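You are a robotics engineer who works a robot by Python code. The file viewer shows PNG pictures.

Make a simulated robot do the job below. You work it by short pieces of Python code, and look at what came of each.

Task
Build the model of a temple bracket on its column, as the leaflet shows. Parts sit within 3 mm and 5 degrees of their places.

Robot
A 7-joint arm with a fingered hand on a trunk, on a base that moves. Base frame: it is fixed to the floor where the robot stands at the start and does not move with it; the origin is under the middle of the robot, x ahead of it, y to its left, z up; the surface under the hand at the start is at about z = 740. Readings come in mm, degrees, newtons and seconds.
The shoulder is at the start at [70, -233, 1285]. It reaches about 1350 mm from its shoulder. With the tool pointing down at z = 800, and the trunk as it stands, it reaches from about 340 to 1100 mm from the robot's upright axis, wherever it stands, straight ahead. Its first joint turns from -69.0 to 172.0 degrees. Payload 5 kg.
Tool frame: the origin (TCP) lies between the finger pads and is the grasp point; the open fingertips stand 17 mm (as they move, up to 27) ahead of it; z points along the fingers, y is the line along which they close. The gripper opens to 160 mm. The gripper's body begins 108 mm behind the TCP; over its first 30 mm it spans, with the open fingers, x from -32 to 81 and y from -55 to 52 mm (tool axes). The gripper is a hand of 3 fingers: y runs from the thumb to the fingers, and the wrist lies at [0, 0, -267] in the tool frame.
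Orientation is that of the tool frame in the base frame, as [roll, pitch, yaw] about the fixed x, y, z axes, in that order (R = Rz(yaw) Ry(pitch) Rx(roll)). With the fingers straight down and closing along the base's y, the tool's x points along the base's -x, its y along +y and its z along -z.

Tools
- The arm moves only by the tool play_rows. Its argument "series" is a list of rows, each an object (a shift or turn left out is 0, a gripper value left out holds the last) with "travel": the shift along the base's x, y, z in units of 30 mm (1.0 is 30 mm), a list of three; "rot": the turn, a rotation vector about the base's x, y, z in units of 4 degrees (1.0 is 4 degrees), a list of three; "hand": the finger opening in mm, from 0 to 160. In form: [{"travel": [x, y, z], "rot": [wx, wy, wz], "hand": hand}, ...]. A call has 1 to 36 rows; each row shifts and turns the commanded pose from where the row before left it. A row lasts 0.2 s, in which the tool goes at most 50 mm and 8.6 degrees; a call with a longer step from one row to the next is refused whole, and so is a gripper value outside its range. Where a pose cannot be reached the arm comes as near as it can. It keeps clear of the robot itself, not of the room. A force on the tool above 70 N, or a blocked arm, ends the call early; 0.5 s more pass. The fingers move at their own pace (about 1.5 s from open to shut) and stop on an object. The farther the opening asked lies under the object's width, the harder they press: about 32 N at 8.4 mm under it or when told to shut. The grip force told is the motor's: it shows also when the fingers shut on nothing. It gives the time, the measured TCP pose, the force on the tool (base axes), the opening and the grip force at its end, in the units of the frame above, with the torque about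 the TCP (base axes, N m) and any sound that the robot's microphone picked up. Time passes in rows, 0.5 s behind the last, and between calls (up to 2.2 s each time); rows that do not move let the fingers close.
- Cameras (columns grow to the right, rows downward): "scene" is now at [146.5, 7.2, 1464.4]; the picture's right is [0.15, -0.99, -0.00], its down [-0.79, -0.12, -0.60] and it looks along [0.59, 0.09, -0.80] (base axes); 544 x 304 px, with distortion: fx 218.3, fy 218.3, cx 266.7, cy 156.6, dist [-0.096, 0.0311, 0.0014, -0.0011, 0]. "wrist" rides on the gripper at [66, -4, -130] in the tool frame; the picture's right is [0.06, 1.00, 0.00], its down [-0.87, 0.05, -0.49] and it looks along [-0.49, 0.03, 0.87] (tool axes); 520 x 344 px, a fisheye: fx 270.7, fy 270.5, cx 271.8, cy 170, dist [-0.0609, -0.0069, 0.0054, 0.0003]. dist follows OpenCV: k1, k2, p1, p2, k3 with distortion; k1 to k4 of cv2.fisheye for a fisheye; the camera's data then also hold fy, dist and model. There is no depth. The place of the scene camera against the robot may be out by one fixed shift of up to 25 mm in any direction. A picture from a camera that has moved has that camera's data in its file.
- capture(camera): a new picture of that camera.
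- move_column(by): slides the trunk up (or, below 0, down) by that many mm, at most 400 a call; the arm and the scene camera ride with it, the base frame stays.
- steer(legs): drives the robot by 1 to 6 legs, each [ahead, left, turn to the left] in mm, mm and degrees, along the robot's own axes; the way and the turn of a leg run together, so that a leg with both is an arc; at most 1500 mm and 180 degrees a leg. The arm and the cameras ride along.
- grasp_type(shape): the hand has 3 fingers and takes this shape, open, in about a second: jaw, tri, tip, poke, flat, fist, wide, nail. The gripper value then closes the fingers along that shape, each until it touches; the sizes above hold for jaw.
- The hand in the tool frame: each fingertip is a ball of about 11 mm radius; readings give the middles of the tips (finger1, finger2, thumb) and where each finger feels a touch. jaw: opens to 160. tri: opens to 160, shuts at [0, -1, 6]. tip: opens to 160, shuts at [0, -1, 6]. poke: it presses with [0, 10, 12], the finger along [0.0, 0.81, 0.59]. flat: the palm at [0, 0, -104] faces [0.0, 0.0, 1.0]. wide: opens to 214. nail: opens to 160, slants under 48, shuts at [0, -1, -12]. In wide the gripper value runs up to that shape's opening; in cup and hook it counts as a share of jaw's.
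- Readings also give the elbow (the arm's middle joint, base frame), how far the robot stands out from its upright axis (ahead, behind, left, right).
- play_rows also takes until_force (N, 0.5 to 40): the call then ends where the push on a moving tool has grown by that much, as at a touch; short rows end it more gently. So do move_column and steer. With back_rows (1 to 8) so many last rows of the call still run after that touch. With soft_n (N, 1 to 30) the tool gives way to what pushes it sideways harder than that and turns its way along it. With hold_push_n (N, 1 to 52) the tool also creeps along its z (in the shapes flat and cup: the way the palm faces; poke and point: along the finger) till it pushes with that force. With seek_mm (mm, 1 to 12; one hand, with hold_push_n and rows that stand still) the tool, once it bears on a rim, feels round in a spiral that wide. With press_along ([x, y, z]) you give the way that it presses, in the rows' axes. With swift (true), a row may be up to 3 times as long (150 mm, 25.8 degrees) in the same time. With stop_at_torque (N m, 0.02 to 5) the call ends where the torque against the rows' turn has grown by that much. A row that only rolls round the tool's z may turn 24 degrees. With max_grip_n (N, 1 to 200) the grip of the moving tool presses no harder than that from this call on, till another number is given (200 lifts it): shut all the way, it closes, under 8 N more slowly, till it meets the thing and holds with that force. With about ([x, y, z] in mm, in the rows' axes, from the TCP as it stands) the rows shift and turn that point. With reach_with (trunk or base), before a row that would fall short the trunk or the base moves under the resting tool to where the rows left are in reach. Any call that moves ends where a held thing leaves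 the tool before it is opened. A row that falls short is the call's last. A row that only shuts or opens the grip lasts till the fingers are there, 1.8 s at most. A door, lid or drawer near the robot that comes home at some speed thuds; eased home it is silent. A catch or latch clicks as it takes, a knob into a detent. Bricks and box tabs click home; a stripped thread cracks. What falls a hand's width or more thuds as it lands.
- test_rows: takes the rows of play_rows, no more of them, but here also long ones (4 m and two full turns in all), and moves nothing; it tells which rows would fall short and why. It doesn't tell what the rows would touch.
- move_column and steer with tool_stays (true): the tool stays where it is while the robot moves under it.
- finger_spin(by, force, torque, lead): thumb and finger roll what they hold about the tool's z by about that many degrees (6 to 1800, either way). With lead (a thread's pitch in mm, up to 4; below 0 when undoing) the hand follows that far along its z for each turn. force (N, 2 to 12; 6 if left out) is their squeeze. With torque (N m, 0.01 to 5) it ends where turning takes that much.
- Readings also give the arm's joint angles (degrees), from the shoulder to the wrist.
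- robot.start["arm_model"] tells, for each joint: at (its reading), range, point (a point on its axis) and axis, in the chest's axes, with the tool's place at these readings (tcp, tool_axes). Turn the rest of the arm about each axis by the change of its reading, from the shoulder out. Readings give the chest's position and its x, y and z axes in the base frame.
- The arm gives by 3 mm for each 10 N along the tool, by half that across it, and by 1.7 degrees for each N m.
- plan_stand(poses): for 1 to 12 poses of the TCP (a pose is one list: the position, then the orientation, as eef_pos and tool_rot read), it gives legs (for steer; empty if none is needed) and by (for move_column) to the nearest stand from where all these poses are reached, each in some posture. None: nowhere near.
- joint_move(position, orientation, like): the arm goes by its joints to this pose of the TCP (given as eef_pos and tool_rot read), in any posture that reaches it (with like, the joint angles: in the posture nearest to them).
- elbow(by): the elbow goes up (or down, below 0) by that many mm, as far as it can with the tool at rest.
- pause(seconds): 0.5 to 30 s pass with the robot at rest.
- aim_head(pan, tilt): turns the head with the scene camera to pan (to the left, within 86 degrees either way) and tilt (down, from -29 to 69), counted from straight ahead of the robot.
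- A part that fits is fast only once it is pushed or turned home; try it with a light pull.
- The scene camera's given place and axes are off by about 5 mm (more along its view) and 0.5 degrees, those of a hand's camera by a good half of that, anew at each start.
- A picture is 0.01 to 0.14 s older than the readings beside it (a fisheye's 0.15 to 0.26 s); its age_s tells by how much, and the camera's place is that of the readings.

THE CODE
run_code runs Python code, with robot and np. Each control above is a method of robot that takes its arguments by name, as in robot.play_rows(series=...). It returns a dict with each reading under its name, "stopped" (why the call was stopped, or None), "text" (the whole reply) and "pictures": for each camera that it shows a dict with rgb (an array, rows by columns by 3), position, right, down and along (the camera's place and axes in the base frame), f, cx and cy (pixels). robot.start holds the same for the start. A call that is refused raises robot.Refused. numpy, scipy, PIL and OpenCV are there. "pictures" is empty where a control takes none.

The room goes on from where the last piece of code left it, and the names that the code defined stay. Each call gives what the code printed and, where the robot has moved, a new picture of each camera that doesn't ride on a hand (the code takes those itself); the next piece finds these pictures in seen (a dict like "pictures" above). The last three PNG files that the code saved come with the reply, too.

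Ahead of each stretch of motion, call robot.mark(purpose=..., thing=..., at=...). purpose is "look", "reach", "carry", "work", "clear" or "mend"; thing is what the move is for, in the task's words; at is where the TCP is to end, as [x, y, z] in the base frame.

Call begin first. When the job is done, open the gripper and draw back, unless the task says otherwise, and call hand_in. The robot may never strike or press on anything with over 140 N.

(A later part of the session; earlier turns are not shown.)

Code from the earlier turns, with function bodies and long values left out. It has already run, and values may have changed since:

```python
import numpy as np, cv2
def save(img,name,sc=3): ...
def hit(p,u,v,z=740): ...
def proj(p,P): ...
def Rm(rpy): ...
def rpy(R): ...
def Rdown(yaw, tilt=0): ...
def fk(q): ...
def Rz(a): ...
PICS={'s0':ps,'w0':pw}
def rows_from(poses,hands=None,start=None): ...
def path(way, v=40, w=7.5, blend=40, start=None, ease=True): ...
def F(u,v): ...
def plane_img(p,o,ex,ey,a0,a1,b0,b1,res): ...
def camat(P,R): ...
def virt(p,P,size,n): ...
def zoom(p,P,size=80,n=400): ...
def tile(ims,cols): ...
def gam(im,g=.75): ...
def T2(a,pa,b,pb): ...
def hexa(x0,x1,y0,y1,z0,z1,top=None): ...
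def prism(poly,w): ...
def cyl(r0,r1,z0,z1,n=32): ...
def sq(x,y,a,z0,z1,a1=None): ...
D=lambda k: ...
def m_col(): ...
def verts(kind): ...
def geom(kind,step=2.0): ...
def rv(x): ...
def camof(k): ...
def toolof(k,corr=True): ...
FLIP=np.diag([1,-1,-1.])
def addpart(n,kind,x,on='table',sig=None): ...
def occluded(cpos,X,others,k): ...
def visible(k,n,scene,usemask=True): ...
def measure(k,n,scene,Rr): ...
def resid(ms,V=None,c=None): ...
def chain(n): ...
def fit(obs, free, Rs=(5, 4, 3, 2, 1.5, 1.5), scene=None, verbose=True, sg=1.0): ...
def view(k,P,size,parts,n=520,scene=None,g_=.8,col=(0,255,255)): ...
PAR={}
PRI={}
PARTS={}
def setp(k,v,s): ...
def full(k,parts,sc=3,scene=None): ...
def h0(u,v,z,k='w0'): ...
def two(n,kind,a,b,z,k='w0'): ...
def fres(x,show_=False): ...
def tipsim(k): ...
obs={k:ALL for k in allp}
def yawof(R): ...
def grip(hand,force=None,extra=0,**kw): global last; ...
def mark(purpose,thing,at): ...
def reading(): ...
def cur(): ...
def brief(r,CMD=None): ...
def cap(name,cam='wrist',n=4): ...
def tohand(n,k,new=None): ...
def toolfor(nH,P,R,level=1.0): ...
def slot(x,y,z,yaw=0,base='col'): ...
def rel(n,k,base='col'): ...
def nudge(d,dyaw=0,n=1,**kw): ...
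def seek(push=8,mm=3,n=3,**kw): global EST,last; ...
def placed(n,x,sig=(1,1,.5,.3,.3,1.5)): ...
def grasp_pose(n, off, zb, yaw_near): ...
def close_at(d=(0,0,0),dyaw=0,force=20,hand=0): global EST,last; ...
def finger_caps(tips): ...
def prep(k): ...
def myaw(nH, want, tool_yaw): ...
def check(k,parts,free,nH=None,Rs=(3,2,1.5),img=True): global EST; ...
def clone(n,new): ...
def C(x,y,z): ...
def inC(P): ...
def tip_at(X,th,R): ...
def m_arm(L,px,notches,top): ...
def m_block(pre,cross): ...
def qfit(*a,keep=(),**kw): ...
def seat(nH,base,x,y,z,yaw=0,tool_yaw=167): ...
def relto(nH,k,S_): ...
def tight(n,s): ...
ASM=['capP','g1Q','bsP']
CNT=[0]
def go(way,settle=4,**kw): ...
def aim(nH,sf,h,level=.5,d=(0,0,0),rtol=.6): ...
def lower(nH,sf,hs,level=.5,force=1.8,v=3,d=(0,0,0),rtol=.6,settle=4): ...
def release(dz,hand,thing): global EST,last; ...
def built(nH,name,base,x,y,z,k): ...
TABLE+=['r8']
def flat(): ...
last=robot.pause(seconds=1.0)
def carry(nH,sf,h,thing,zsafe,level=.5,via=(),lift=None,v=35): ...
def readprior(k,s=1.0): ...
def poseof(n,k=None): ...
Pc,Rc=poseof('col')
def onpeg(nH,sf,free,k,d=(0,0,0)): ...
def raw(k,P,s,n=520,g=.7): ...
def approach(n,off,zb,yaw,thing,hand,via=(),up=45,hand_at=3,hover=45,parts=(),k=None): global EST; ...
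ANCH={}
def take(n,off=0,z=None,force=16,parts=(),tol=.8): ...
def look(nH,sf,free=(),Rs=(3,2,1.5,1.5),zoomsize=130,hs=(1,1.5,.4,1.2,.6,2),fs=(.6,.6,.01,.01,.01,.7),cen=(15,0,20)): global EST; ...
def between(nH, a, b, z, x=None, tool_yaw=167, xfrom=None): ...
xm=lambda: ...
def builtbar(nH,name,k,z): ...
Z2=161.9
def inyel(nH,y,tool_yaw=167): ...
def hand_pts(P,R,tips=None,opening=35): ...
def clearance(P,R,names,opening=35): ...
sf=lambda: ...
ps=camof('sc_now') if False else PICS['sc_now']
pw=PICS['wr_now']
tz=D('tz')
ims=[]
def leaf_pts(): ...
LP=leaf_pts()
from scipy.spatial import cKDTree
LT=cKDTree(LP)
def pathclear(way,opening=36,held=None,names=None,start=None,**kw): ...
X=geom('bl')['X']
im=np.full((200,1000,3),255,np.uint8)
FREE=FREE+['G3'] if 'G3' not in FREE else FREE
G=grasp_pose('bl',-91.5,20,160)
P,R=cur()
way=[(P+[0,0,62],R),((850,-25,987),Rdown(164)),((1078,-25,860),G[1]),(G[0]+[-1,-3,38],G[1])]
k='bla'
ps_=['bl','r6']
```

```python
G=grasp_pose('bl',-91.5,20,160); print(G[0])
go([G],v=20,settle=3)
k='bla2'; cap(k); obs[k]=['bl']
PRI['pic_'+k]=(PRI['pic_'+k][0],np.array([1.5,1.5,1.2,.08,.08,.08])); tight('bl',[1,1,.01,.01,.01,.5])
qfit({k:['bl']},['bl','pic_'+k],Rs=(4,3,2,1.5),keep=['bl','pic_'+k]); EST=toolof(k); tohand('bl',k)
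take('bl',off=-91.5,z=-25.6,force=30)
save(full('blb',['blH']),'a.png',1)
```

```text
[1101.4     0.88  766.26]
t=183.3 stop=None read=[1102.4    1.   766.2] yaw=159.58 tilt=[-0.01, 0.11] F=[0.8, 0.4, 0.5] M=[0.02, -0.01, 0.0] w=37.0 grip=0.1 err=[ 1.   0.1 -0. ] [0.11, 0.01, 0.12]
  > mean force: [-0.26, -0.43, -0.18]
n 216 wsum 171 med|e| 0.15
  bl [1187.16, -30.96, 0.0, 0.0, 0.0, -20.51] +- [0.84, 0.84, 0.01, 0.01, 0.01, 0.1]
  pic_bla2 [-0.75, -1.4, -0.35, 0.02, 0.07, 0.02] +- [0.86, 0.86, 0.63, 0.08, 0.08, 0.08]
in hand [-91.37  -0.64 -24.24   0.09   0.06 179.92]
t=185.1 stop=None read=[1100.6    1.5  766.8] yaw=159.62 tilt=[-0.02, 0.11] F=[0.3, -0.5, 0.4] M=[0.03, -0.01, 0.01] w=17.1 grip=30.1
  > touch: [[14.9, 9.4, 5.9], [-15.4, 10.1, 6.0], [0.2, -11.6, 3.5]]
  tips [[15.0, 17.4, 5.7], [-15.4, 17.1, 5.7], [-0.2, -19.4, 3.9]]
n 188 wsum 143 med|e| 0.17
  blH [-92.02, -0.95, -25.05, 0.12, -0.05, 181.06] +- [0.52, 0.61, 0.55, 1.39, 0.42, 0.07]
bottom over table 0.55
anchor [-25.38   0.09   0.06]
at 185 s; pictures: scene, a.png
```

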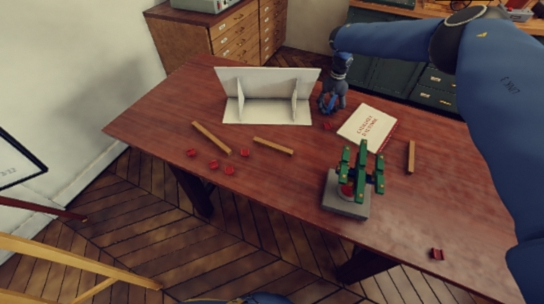

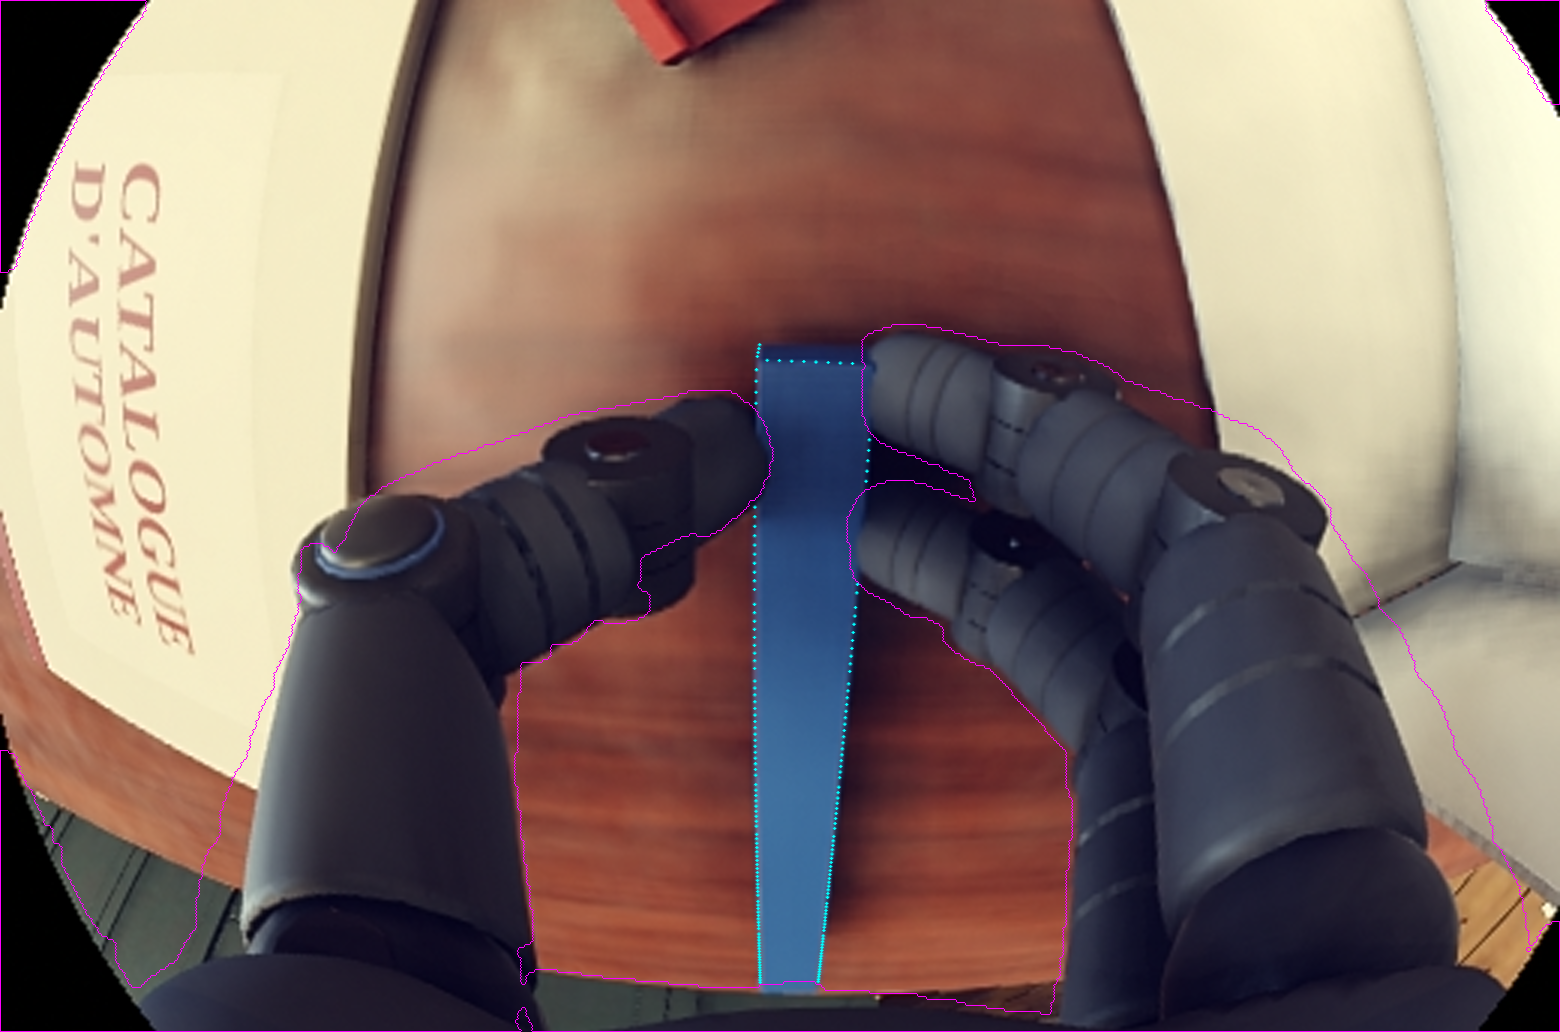

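```python
TABLE.remove('bl')
def sf(): 
    return C(0,1.0,Z2), Rz(yawof(Rc)+90)
print(sf()[0], yawof(sf()[1]))
T=toolfor('blH',*sf(),0); print(T[0],yawof(T[1]))
mark('carry','long blue arm',T[0])
P,R=cur()
go([(P+[-1,-3,40],R)],v=14,settle=4)
k='blc'; cap(k); obs[k]=['blH']; tight('blH',(1,1.5,3,2,3,2))
qfit({k:['blH']},['blH'],Rs=(4,3,2,1.5),keep=['blH'])
print(last['fingertips'],last['text'])
ps=cap('sc_bl','scene'); Pb,Rb=poseof('blH',k)
z=zoom(ps,Pb-[22,0,0],300,700)[0]
save(np.hstack([full(k,['blH'],2)[:688],z[:688]]),'a.png',1)
```

```text
[657.36 -36.7  902.56] 77.26067913694106
[ 636.34 -126.29  927.61] 256.20101543145637
t=186.8 stop=None read=[1098.4   -1.7  807.4] yaw=159.62 tilt=[-0.16, 0.12] F=[-0.4, -0.4, 0.1] M=[0.02, 0.05, 0.0] w=17.3 grip=29.9 err=[-1.9  0.7  1.1] [0.01, 0.14, 0.05]
  > mean force: [-0.28, -0.24, -0.37]
  > touch: [[14.8, 9.1, 5.9], [-14.8, 10.1, 5.5], [0.4, -11.1, 4.2]]
n 145 wsum 120 med|e| 0.22
  blH [-92.2, -0.88, -25.06, -0.08, 0.15, 180.75] +- [0.77, 0.7, 1.11, 1.6, 0.85, 0.11]
[[15.0, 17.4, 5.7], [-15.4, 17.1, 5.7], [-0.2, -19.4, 3.9]] time: 186.8
eef_pos: [1099.0, -2.9, 806.6]
tool_rot: [180.0, -0.2, 159.6]
wrist_force: [-0.4, -0.4, 0.1]
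mean force: [-0.28, -0.24, -0.37]
moment: [0.02, 0.05, 0.0]
width: 17.3
finger_force: 29.9
shape: tip
fingertips: [[15.0, 17.4, 5.7], [-15.4, 17.1, 5.7], [-0.2, -19.4, 3.9]]
touch: [[14.8, 9.1, 5.9], [-14.8, 10.1, 5.5], [0.4, -11.1, 4.2]]
joint angles: [95.1, 12.3, -125.1, 51.6, -65.0, 24.4, 61.0]
elbow: [705.7, -138.5, 1314.5]
joints allow a turn about the tool's z of: [120.0, -240.0]
trunk travel left (down, up): [-677.0, 263.0]
robot x, y, heading: [95.1, 212.9, -2.7]
stands out: [1075.0, 280.0, 280.0, 427.0]
chest position: [104.1, 209.0, 1284.9]
chest axes: [[0.9989, -0.0473, -0.0061], [0.0474, 0.9989, 0.0027], [0.006, -0.003, 1.0]]
head pan, tilt: [8.5, 52.9]
at 187 s; pictures: scene, a.png
```

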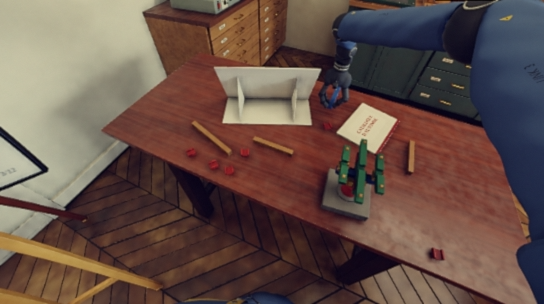

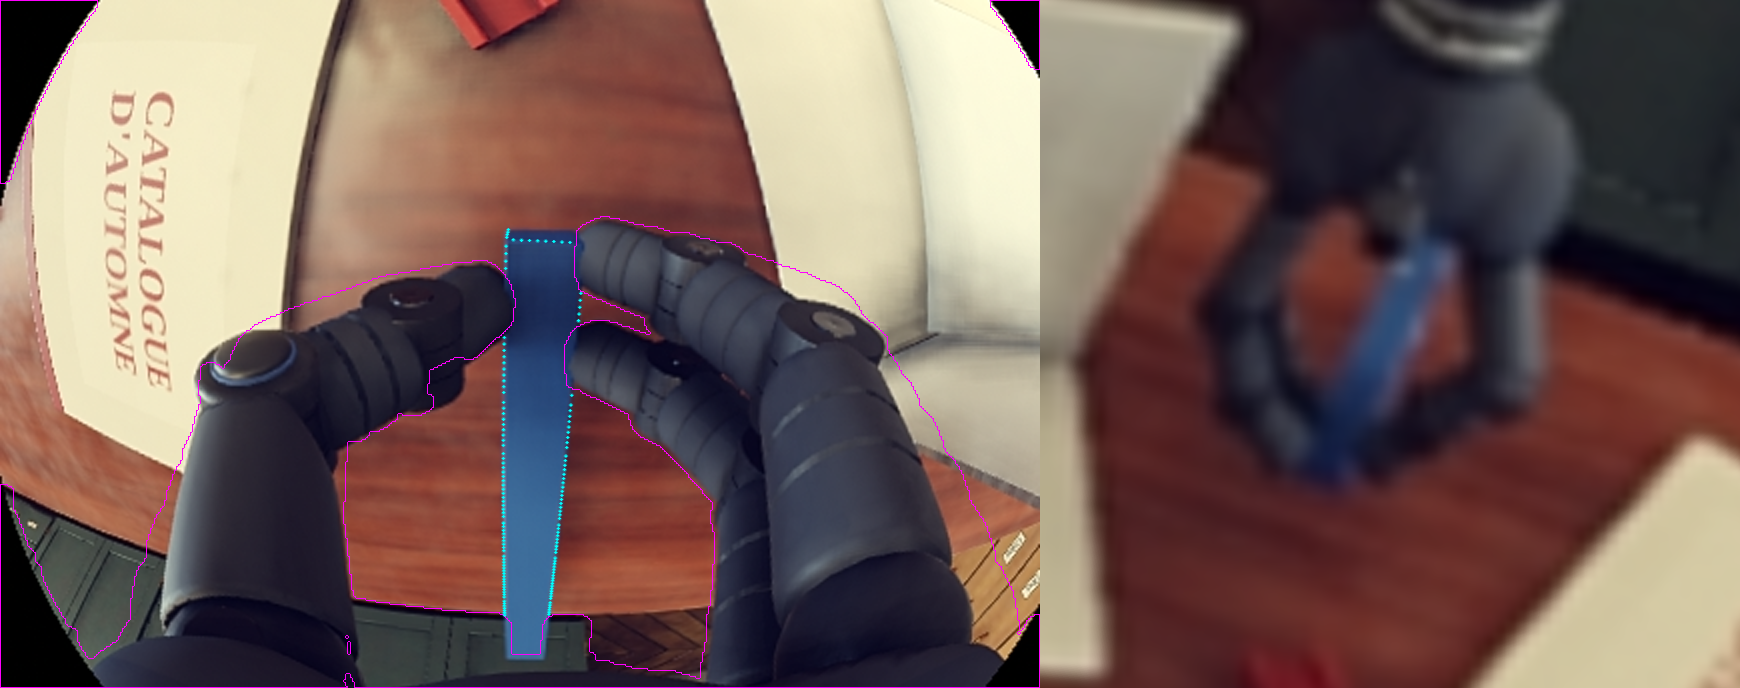

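```python
def unmask(k,nH='blH',w=4):
    p=prep(k); P,R=poseof(nH,k); L=D('Lb')/2
    s=1 if (R[:,0]@(toolof(k)[1][:,0]))<0 else -1
    pts=np.array([[s*(L+3),-13,D('h')],[s*(L+3),13,D('h')],[s*(L-75),13,D('h')],[s*(L-75),-13,D('h')]])@R.T+P
    uv=proj(camof(k),pts); uv[:2,1]+=w
    m=np.zeros(p['mask'].shape,np.uint8); cv2.fillPoly(m,[np.round(uv).astype(np.int32)],1)
    p['mask']=p['mask']&(m==0); return p
print([ (a,type(b)) for a,b in prep('blc').items()])
x0=PAR['blH'].copy()
for k in ['blb','blc']:
    unmask(k); PAR['blH'][:]=x0; tight('blH',(1,1.5,.01,2,3,2))
    qfit({k:['blH']},['blH'],Rs=(3,2,1.5,1.5),keep=['blH'])
save(np.hstack([full(k,['blH'],6)[1650:2064,1300:1900] for k in ['blb','blc']]),'a.png',1)
P,R=cur(); T=toolfor('blH',sf()[0]+[0,0,22],sf()[1],1)
way=[((1060,-45,870),Rdown(160)),((900,-120,985),Rdown(178)),((T[0][0]+8,T[0][1],992),Rdown(253)),T]
pathclear(way,opening=20,held='blH',blend=45)
print(robot.test_rows(series=rows_from(path(way,blend=45)))['text'])
```

```text
[('position', <class 'numpy.ndarray'>), ('right', <class 'numpy.ndarray'>), ('down', <class 'numpy.ndarray'>), ('along', <class 'numpy.ndarray'>), ('f', <class 'float'>), ('cx', <class 'float'>), ('cy', <class 'float'>), ('fy', <class 'float'>), ('dist', <class 'numpy.ndarray'>), ('model', <class 'str'>), ('age_s', <class 'float'>), ('rgb', <class 'numpy.ndarray'>), ('eef', <class 'tuple'>), ('tips', <class 'list'>), ('q', <class 'list'>), ('est', <class 'tuple'>), ('f3', <class 'numpy.ndarray'>), ('mask', <class 'numpy.ndarray'>)]
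n 206 wsum 155 med|e| 0.16
  blH [-92.02, -1.13, -25.06, -0.29, -0.1, 181.06] +- [0.28, 0.69, 0.01, 1.59, 0.21, 0.07]
n 206 wsum 151 med|e| 0.18
  blH [-91.13, -0.93, -25.06, -0.23, -0.97, 180.92] +- [0.33, 0.7, 0.01, 1.61, 0.22, 0.08]
   GL* (0.2, [637.0, -126.0, 948.0])
   G2* (0.6, [637.0, -126.0, 948.0])
   G3* (0.7, [637.0, -126.0, 948.0])
   G2 (8.3, [637.0, -126.0, 948.0])
   Y1* (14.4, [637.0, -126.0, 948.0])
   Y2* (14.4, [637.0, -126.0, 948.0])
   Y2 (23.5, [637.0, -126.0, 948.0])
every row is in reach
fingertips at the last pose, as now bent (base frame): [[617.0, -137.0, 944.0], [624.0, -108.0, 944.0], [655.0, -131.0, 946.0]]
at 187 s; pictures: scene, a.png
```

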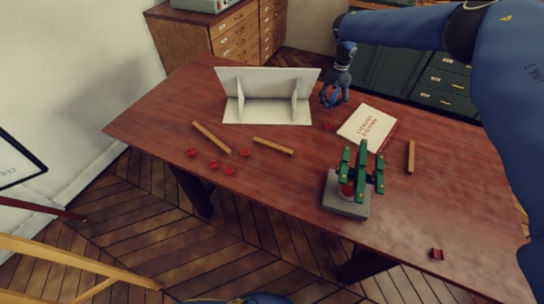

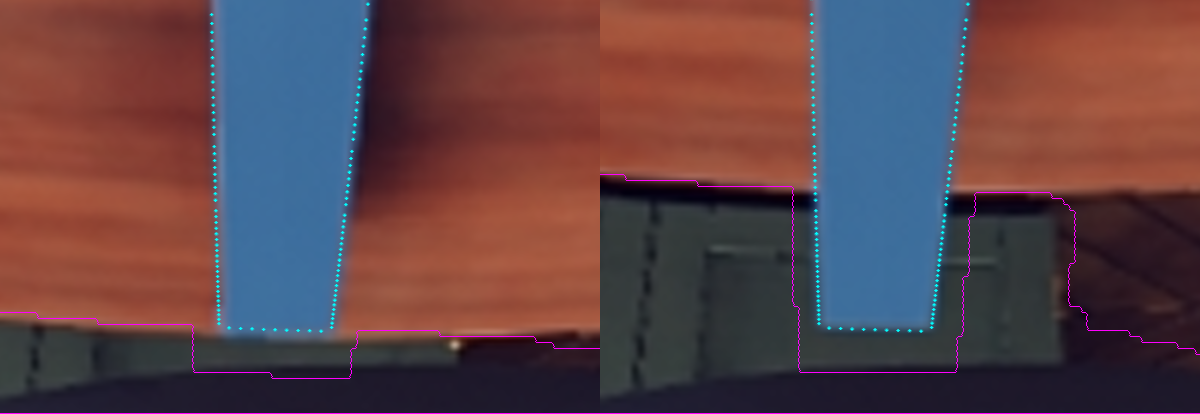

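```python
BL0=(-25.2,-0.05)
def blfit(k,extra=(),parts=None,Rs=(3,2,1.5,1.5)):
    unmask(k)
    for it in range(4):
        x=PAR['blH']; x[2]=BL0[0]+np.radians(x[4]-BL0[1])*92
        tight('blH',(1,1.5,.01,1.2,3,2)); PRI['blH'][0][3]=0
        fit({k:parts or ['blH']},['blH']+list(extra),Rs=Rs,verbose=False)
    print('blH',np.round(PAR['blH'],2))
blfit('blc'); ANCH['blH']=PAR['blH'][2:5].copy()
def sf():
    Q=np.array([rel(n,None)[:2] for n in ('G2','GL','G3')])
    a,b=np.polyfit(Q[:,1]-Q[:,1].mean(),Q[:,0],1)
    return C(b,Q[:,1].mean(),Z2), Rz(yawof(Rc)+90-np.degrees(a))
print(inC(sf()[0]),yawof(sf()[1]))
T=toolfor('blH',sf()[0]+[0,0,31],sf()[1],1); print(T[0],yawof(T[1]),np.degrees(T[1][:2,2]))
way=[((1060,-45,870),Rdown(160)),((900,-120,985),Rdown(178)),((T[0][0]+8,T[0][1],995),Rdown(253)),T]
pathclear(way,opening=20,held='blH',blend=45)
r=go(way,blend=45,v=32,w=6,settle=4); print(r['touch'] if 'touch' in r else '', r['joint angles'])
```

```text
blH [-91.67  -0.94 -26.01  -0.07  -0.64 180.81]
[ -0.09   1.15 161.9 ] 77.49274642100872
[ 637.   -126.23  958.55] 256.6801668661983 [0.21 0.6 ]
   GL* (6.4, [637.0, -126.0, 959.0])
   G2* (6.6, [637.0, -126.0, 959.0])
   G3* (6.6, [637.0, -126.0, 959.0])
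   G2 (17.4, [637.0, -126.0, 959.0])
   Y1* (23.4, [637.0, -126.0, 959.0])
   Y2* (23.4, [637.0, -126.0, 959.0])
   leaf (29.1, [1098.0, -4.0, 809.0])
t=193.3 stop=None read=[ 638.1 -127.9  960.3] yaw=256.38 tilt=[0.33, 0.82] F=[0.0, -0.3, -0.7] M=[-0.03, -0.02, -0.02] w=17.4 grip=30.3 err=[ 1.1 -1.6  1.7] [0.22, -0.12, -0.3]
  > mean force: [0.0, 0.0, -0.43]
  > touch: [[14.8, 9.0, 6.2], [-16.0, 9.3, 4.8], [-0.6, -10.8, 4.4]]
[[14.8, 9.0, 6.2], [-16.0, 9.3, 4.8], [-0.6, -10.8, 4.4]] [124.9, 54.5, -129.8, 133.2, -68.8, 7.1, -5.9]
at 193 s; pictures: scene
```

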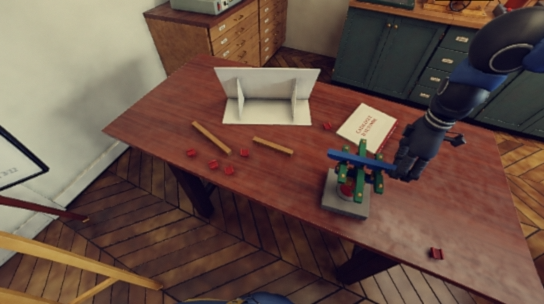

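```python
def lookbl(free=('G2','GL','G3'),fs=(.5,.5,.01,.01,.01,.5),size=200,cen=(-60,0,25)):
    global EST
    CNT[0]+=1; k=f'p{CNT[0]}'; cap(k); parts=['blH']+ASM+TABLE; obs[k]=parts
    blfit(k)
    PRI['pic_'+k]=(PRI['pic_'+k][0],np.array([1.5,1.5,1.2,.08,.08,.08]))
    fit({k:ASM+TABLE},['pic_'+k],Rs=(5,3.5,2.5),verbose=False,scene={k:parts})
    for n in free: tight(n,fs)
    qfit({k:parts},['blH']+list(free)+['pic_'+k],Rs=(3,2,1.5,1.5),keep=['blH','pic_'+k]+list(free)); EST=toolof(k)
    print(k,'held vs seat',np.round(relto('blH',k,sf()),2))
    P,R=poseof('blH',k)
    for s,n in ((-54.05,'G2'),(0,'GL'),(54.05,'G3')):
        print('  notch over',n,np.round(Rc.T@(P+R@[s,0,0]-poseof(n)[0]),2))
    c=EST[0]+EST[1]@np.array(cen)
    save(np.hstack([view(k,c,size,['blH']+ASM,800),gam(zoom(camof(k),c,size,800)[0],.7)]),'b.png',1); return k
k=lookbl()
ps=cap('sc_bl2','scene'); save(zoom(ps,C(0,0,190)-[15,0,0],320,800)[0],'a.png',1)
```

```text
blH [-92.62  -0.93 -27.03   0.16  -1.13 180.89]
n 2113 wsum 815 med|e| 0.27
  blH [-92.62, -0.93, -27.03, 0.16, -1.13, 180.89] +- [0.28, 0.47, 0.01, 1.08, 0.2, 0.08]
  G2 [0.06, -53.25, 161.9, 0.0, 0.0, 1.08] +- [0.5, 0.23, 0.01, 0.01, 0.01, 0.37]
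  GL [0.04, 1.55, 161.9, 0.0, 0.0, -0.12] +- [0.5, 0.21, 0.01, 0.01, 0.01, 0.17]
  G3 [-0.85, 54.55, 161.9, 0.0, 0.0, -179.47] +- [0.28, 0.25, 0.01, 0.01, 0.01, 0.22]
  pic_p30 [-0.08, 0.26, 0.23, -0.08, 0.11, 0.02] +- [0.38, 0.28, 0.29, 0.04, 0.06, 0.04]
p30 held vs seat [ 1.89 -0.62 31.4  -0.33 -0.16 -0.47]
  notch over G2 [ 1.59 -0.47 31.67]
  notch over GL [ 1.6  -1.22 31.4 ]
  notch over G3 [ 2.48 -0.16 31.13]
at 193 s; pictures: b.png, a.png
```

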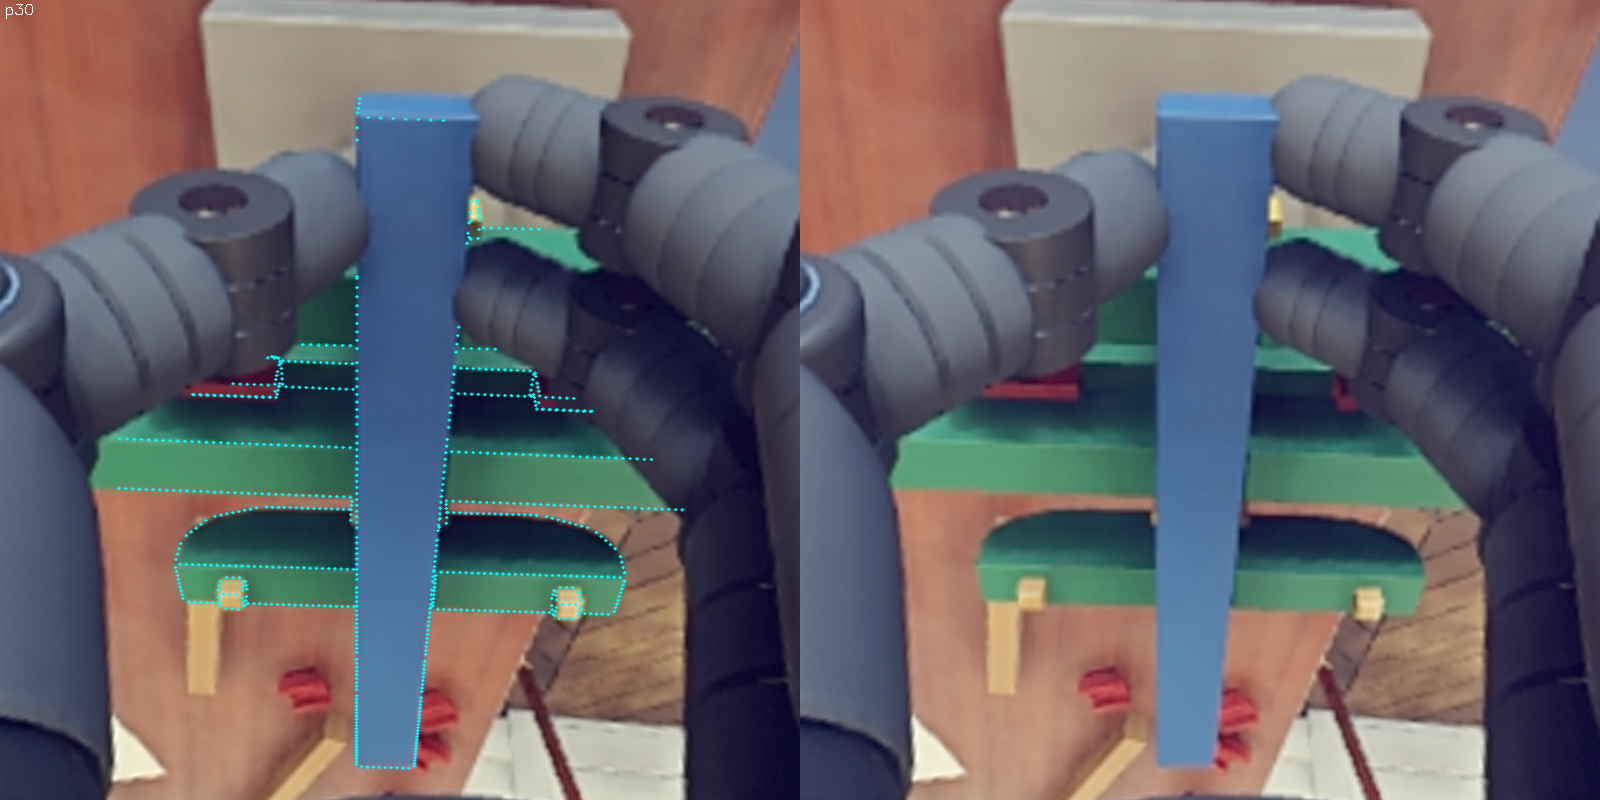

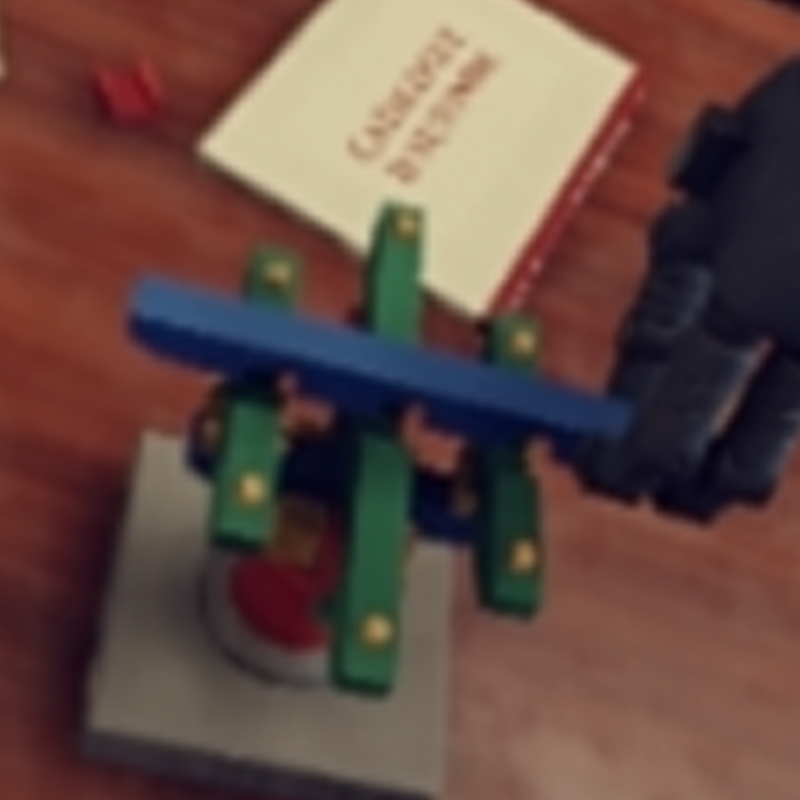

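```python
def crop(k,u,v,w=24,h=16,s=12):
    im=PICS[k]['rgb'][v-h//2:v+h//2,u-w:u+w]; return gam(cv2.resize(im,None,fx=s,fy=s,interpolation=cv2.INTER_CUBIC),.7)
ks=['blb','blc','p30']
save(np.vstack([np.hstack([crop(k,271,119,24,20) for k in ks]),np.hstack([crop(k,263,328,24,20) for k in ks])]),'a.png',1)
for k in ks:
    im=PICS[k]['rgb'].astype(float)
    print(k,'near',np.round(im[111:125,266:276].mean(1)[:,2]).astype(int).tolist(),np.round(im[111:125,266:276].mean(1)[:,0]).astype(int).tolist())
    print(k,'far',np.round(im[324:336,259:267].mean(1)[:,2]).astype(int).tolist())
```

```text
blb near [40, 38, 40, 50, 64, 75, 81, 83, 87, 109, 120, 119, 117, 115] [62, 56, 51, 44, 37, 31, 29, 28, 24, 37, 44, 45, 45, 44]
blb far [158, 158, 158, 158, 157, 152, 141, 101, 65, 62, 64, 64]
blc near [60, 60, 65, 78, 81, 95, 103, 106, 106, 115, 118, 114, 112, 110] [138, 137, 130, 111, 66, 46, 39, 36, 34, 40, 44, 44, 45, 44]
blc far [156, 156, 156, 155, 150, 124, 73, 63, 61, 61, 63, 63]
p30 near [106, 106, 112, 132, 156, 174, 182, 184, 184, 184, 178, 164, 132, 126] [136, 134, 130, 119, 97, 77, 67, 64, 63, 68, 75, 76, 52, 47]
p30 far [152, 152, 150, 141, 124, 94, 75, 70, 69, 68, 72, 66]
at 193 s; pictures: a.png
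```

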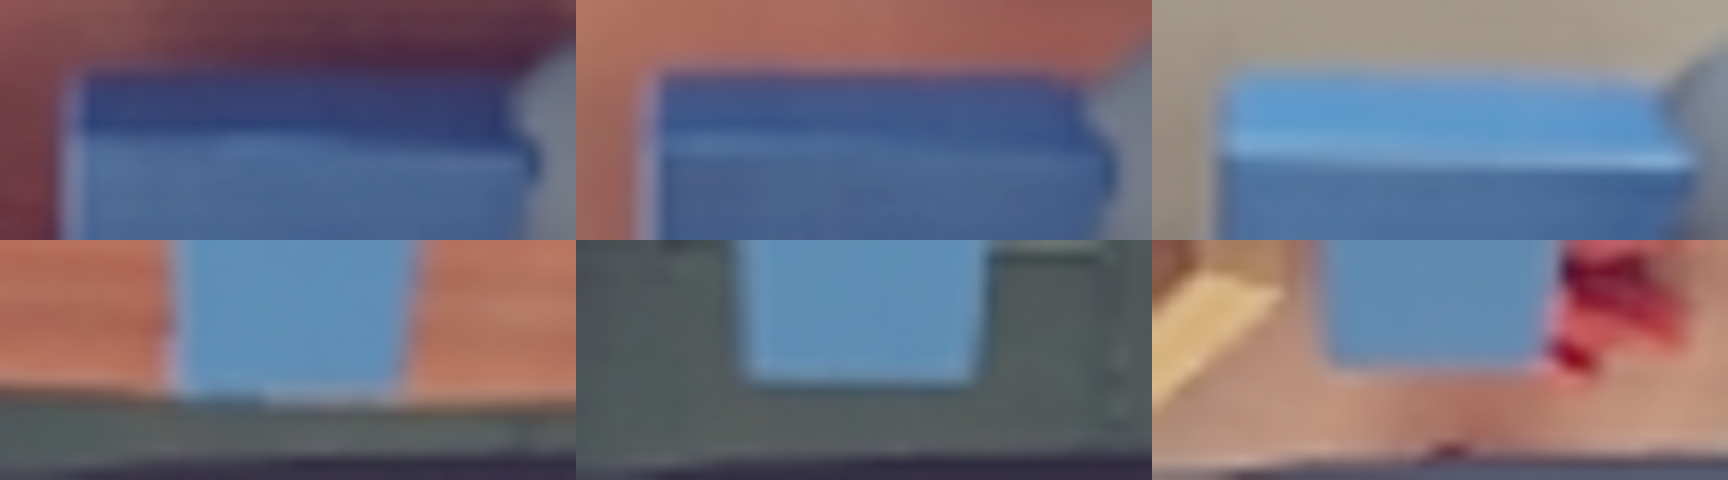

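```python
def blfit(k,parts=None,Rs=(3,2,1.5,1.5)):
    p=unmask(k)
    # the bevelled crease at the near end is biased by the light: leave it out, keep the lengthwise place
    p['mask'][117:127,256:292]=True
    for it in range(4):
        x=PAR['blH']; x[2]=BL0[0]+np.radians(x[4]-BL0[1])*92; x[0]=-92.1
        tight('blH',(.05,1.5,.01,1.2,3,2)); PRI['blH'][0][3]=0
        fit({k:parts or ['blH']},['blH'],Rs=Rs,verbose=False)
    print('blH',np.round(PAR['blH'],2))
blfit(k); print(np.round(relto('blH',k,sf()),2))
lower('blH',sf,[27.5],level=1,v=5,rtol=.4)
k=lookbl(fs=(.3,.3,.01,.01,.01,.4))
```

```text
blH [-92.1   -0.91 -26.76   0.17  -1.1  180.89]
[ 1.9  -1.14 31.66 -0.3  -0.18 -0.46]
t=194.4 stop=None read=[ 637.6 -126.1  955.7] yaw=256.86 tilt=[0.2, 0.65] F=[0.4, -0.2, -0.7] M=[-0.05, -0.02, -0.01] w=17.4 grip=30.1 err=[0.7 0.9 0.2] [-0.16, 0.06, 0.01]
  > mean force: [0.11, 0.07, -0.5]
  > touch: [[15.0, 8.8, 6.1], [-14.0, 9.0, 5.7], [-0.2, -10.5, 3.6]]
blH [-92.1   -0.93 -26.84   0.15  -1.09 180.92]
n 2081 wsum 829 med|e| 0.23
  blH [-92.1, -0.93, -26.84, 0.15, -1.09, 180.92] +- [0.05, 0.48, 0.01, 1.09, 0.27, 0.08]
  G2 [0.06, -53.22, 161.9, 0.0, 0.0, 1.11] +- [0.3, 0.2, 0.01, 0.01, 0.01, 0.32]
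  GL [-0.04, 1.47, 161.9, 0.0, 0.0, -0.11] +- [0.24, 0.17, 0.01, 0.01, 0.01, 0.17]
  G3 [-0.94, 54.4, 161.9, 0.0, 0.0, -179.47] +- [0.21, 0.2, 0.01, 0.01, 0.01, 0.21]
  pic_p31 [-1.02, -0.19, 1.0, -0.03, 0.03, 0.06] +- [0.34, 0.28, 0.25, 0.05, 0.06, 0.04]
p31 held vs seat [ 0.06  0.53 27.73 -0.38 -0.05  0.  ]
  notch over G2 [ 0.2   0.58 28.07]
  notch over GL [-0.21 -0.06 27.73]
  notch over G3 [ 0.19  1.06 27.39]
at 194 s; pictures: scene, b.png
```

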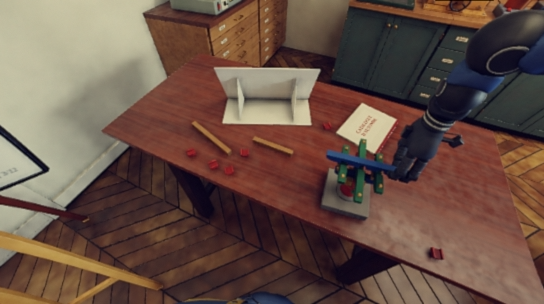

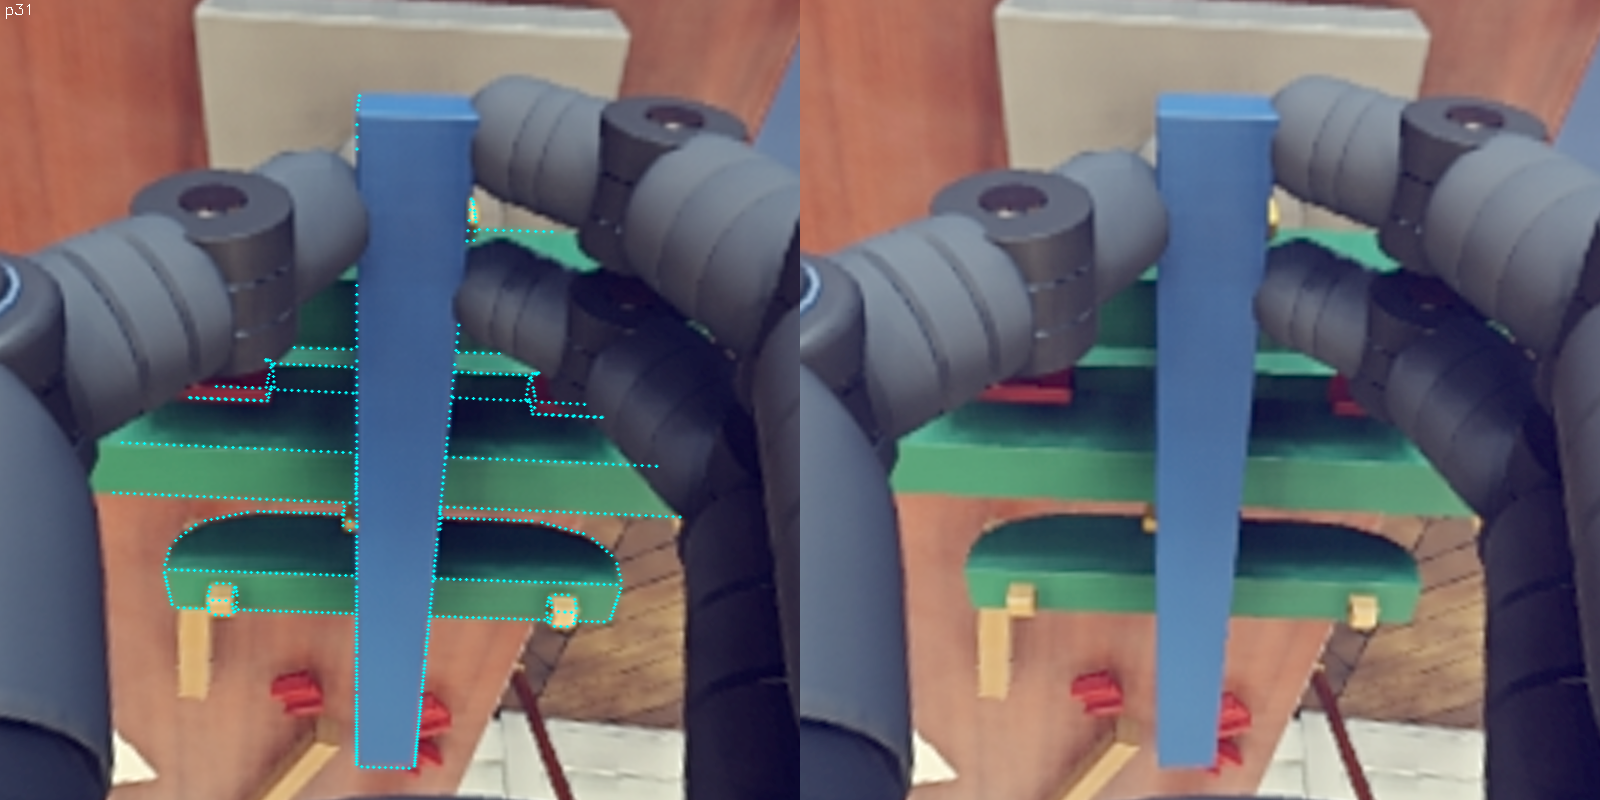

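```python
lower('blH',sf,[24,15.5],level=1,v=3.5,rtol=.6)
k=lookbl(fs=(.3,.3,.01,.01,.01,.4))
```

```text
t=196.2 stop=None read=[ 636.3 -124.6  943.2] yaw=256.83 tilt=[0.22, 0.72] F=[0.7, 0.0, -0.3] M=[-0.06, -0.01, -0.02] w=17.4 grip=30.5 err=[-0.7  2.4 -0.6] [0.01, -0.07, -0.04]
  > mean force: [-0.1, -0.22, -0.76]
  > touch: [[14.7, 9.6, 6.2], [-15.6, 9.1, 4.4], [0.3, -11.4, 4.3]]
blH [-92.1   -0.77 -26.71   0.03  -1.04 180.74]
n 2201 wsum 878 med|e| 0.25
  blH [-92.1, -0.77, -26.71, 0.03, -1.04, 180.74] +- [0.05, 0.48, 0.01, 1.09, 0.28, 0.08]
  G2 [-0.04, -53.15, 161.9, 0.0, 0.0, 1.36] +- [0.27, 0.2, 0.01, 0.01, 0.01, 0.34]
  GL [-0.07, 1.44, 161.9, 0.0, 0.0, -0.04] +- [0.25, 0.16, 0.01, 0.01, 0.01, 0.17]
  G3 [-0.99, 54.39, 161.9, 0.0, 0.0, -179.39] +- [0.21, 0.2, 0.01, 0.01, 0.01, 0.22]
  pic_p32 [0.05, -1.4, -0.19, 0.02, 0.15, -0.0] +- [0.33, 0.26, 0.22, 0.04, 0.06, 0.04]
p32 held vs seat [-1.13  0.57 15.53 -0.23  0.09 -0.17]
  notch over G2 [-1.14  0.56 15.76]
  notch over GL [-1.43  0.03 15.53]
  notch over G3 [-0.83  1.13 15.3 ]
at 196 s; pictures: scene, b.png
```

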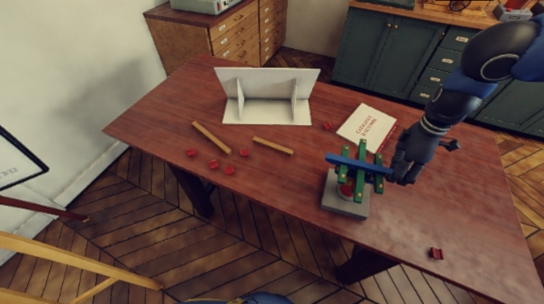

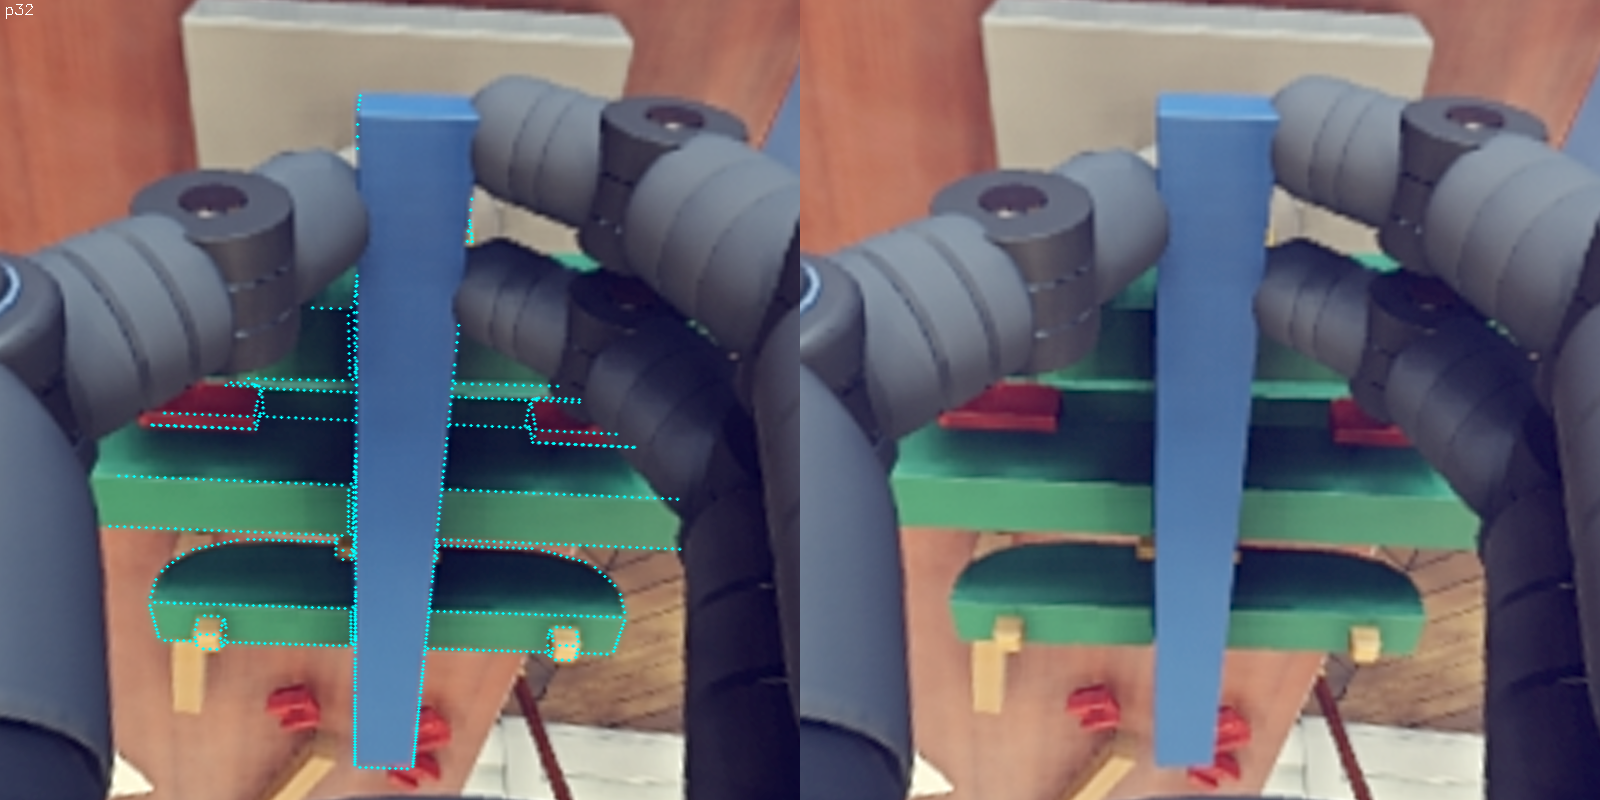

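```python
lower('blH',sf,[14.6,9.5],level=1,v=1.8,rtol=.6)
k=lookbl(fs=(.4,.4,.01,.01,.01,.5))
```

```text
t=197.6 stop=stopped in row 4: the force on the tool changed by as much as was asked; the commanded pose now lies on the row's line, as far along as the tool got read=[ 636.7 -124.9  940.4] yaw=256.85 tilt=[0.2, 0.82] F=[0.9, 0.5, 0.3] M=[-0.04, 0.01, 0.02] w=17.4 grip=29.6 err=[0.  2.1 2.9] [0.04, -0.08, -0.01]
  > touch: [[15.2, 8.8, 6.4], [-14.4, 8.6, 5.3], [0.5, -10.6, 4.6]]
  > stopped in row 4: the force on the tool changed by as much as was asked; the commanded pose now lies on the row's line, as far along as the tool got
blH [-92.1   -0.47 -25.41   0.12  -0.69 180.81]
n 2115 wsum 871 med|e| 0.26
  blH [-92.1, -0.47, -25.41, 0.12, -0.69, 180.81] +- [0.05, 0.48, 0.01, 1.09, 0.26, 0.08]
  G2 [-0.19, -53.04, 161.9, 0.0, 0.0, 1.84] +- [0.26, 0.23, 0.01, 0.01, 0.01, 0.41]
  GL [-0.24, 1.29, 161.9, 0.0, 0.0, -0.04] +- [0.36, 0.19, 0.01, 0.01, 0.01, 0.18]
  G3 [-0.88, 54.51, 161.9, 0.0, 0.0, -179.05] +- [0.24, 0.22, 0.01, 0.01, 0.01, 0.23]
  pic_p33 [-0.59, -2.21, 0.44, -0.02, 0.08, -0.01] +- [0.34, 0.27, 0.24, 0.05, 0.06, 0.04]
p33 held vs seat [-0.    0.35 14.43  0.14 -0.09  0.06]
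  notch over G2 [ 0.16  0.26 14.28]
  notch over GL [-0.2  -0.02 14.43]
  notch over G3 [ 0.04  0.81 14.57]
at 198 s; pictures: scene, b.png
```

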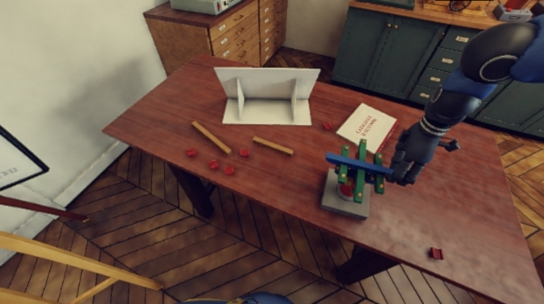

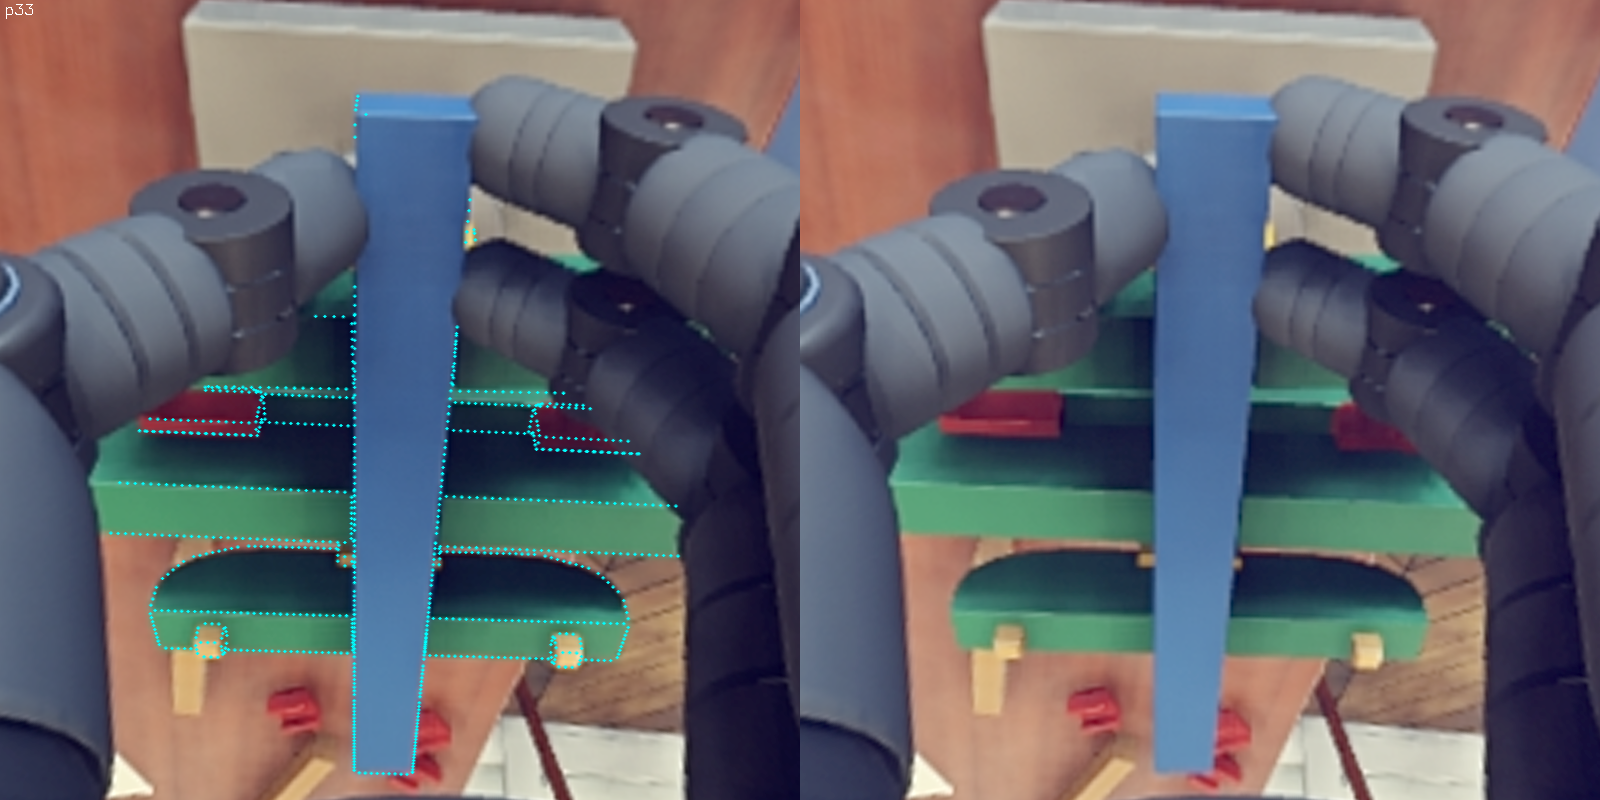

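```python
r=robot.pause(seconds=0.6); print(r['mean force'], r['moment'], r.get('touch'))
k2='p33b'; cap(k2,n=8)
ims=[]
for n in ('G2','GL','G3'):
    c=poseof(n)[0]+[0,0,22]
    ims.append(np.vstack([gam(zoom(camof(k),c,60,520)[0],.6), view(k,c,60,['blH']+ASM,520)]))
save(np.hstack(ims),'a.png',1)
ps=cap('sc_bl3','scene',n=8); save(np.hstack([gam(zoom(PICS[s],C(0,0,180)-[15,0,0],260,800)[0],.7) for s in ('sc_now','sc_bl3')]),'b.png',1)
print(clearance(*EST,ASM,opening=15))
```

```text
[-0.07, 0.08, 0.28] [0.02, 0.03, -0.01] [[15.1, 9.3, 5.7], [-15.3, 8.2, 5.1], [-0.3, -10.9, 3.9]]
{'G2': 4.3, 'Y2': 16.5, 'bsP': 36.3, 'GL': 57.8}
at 198 s; pictures: scene, a.png, b.png
```

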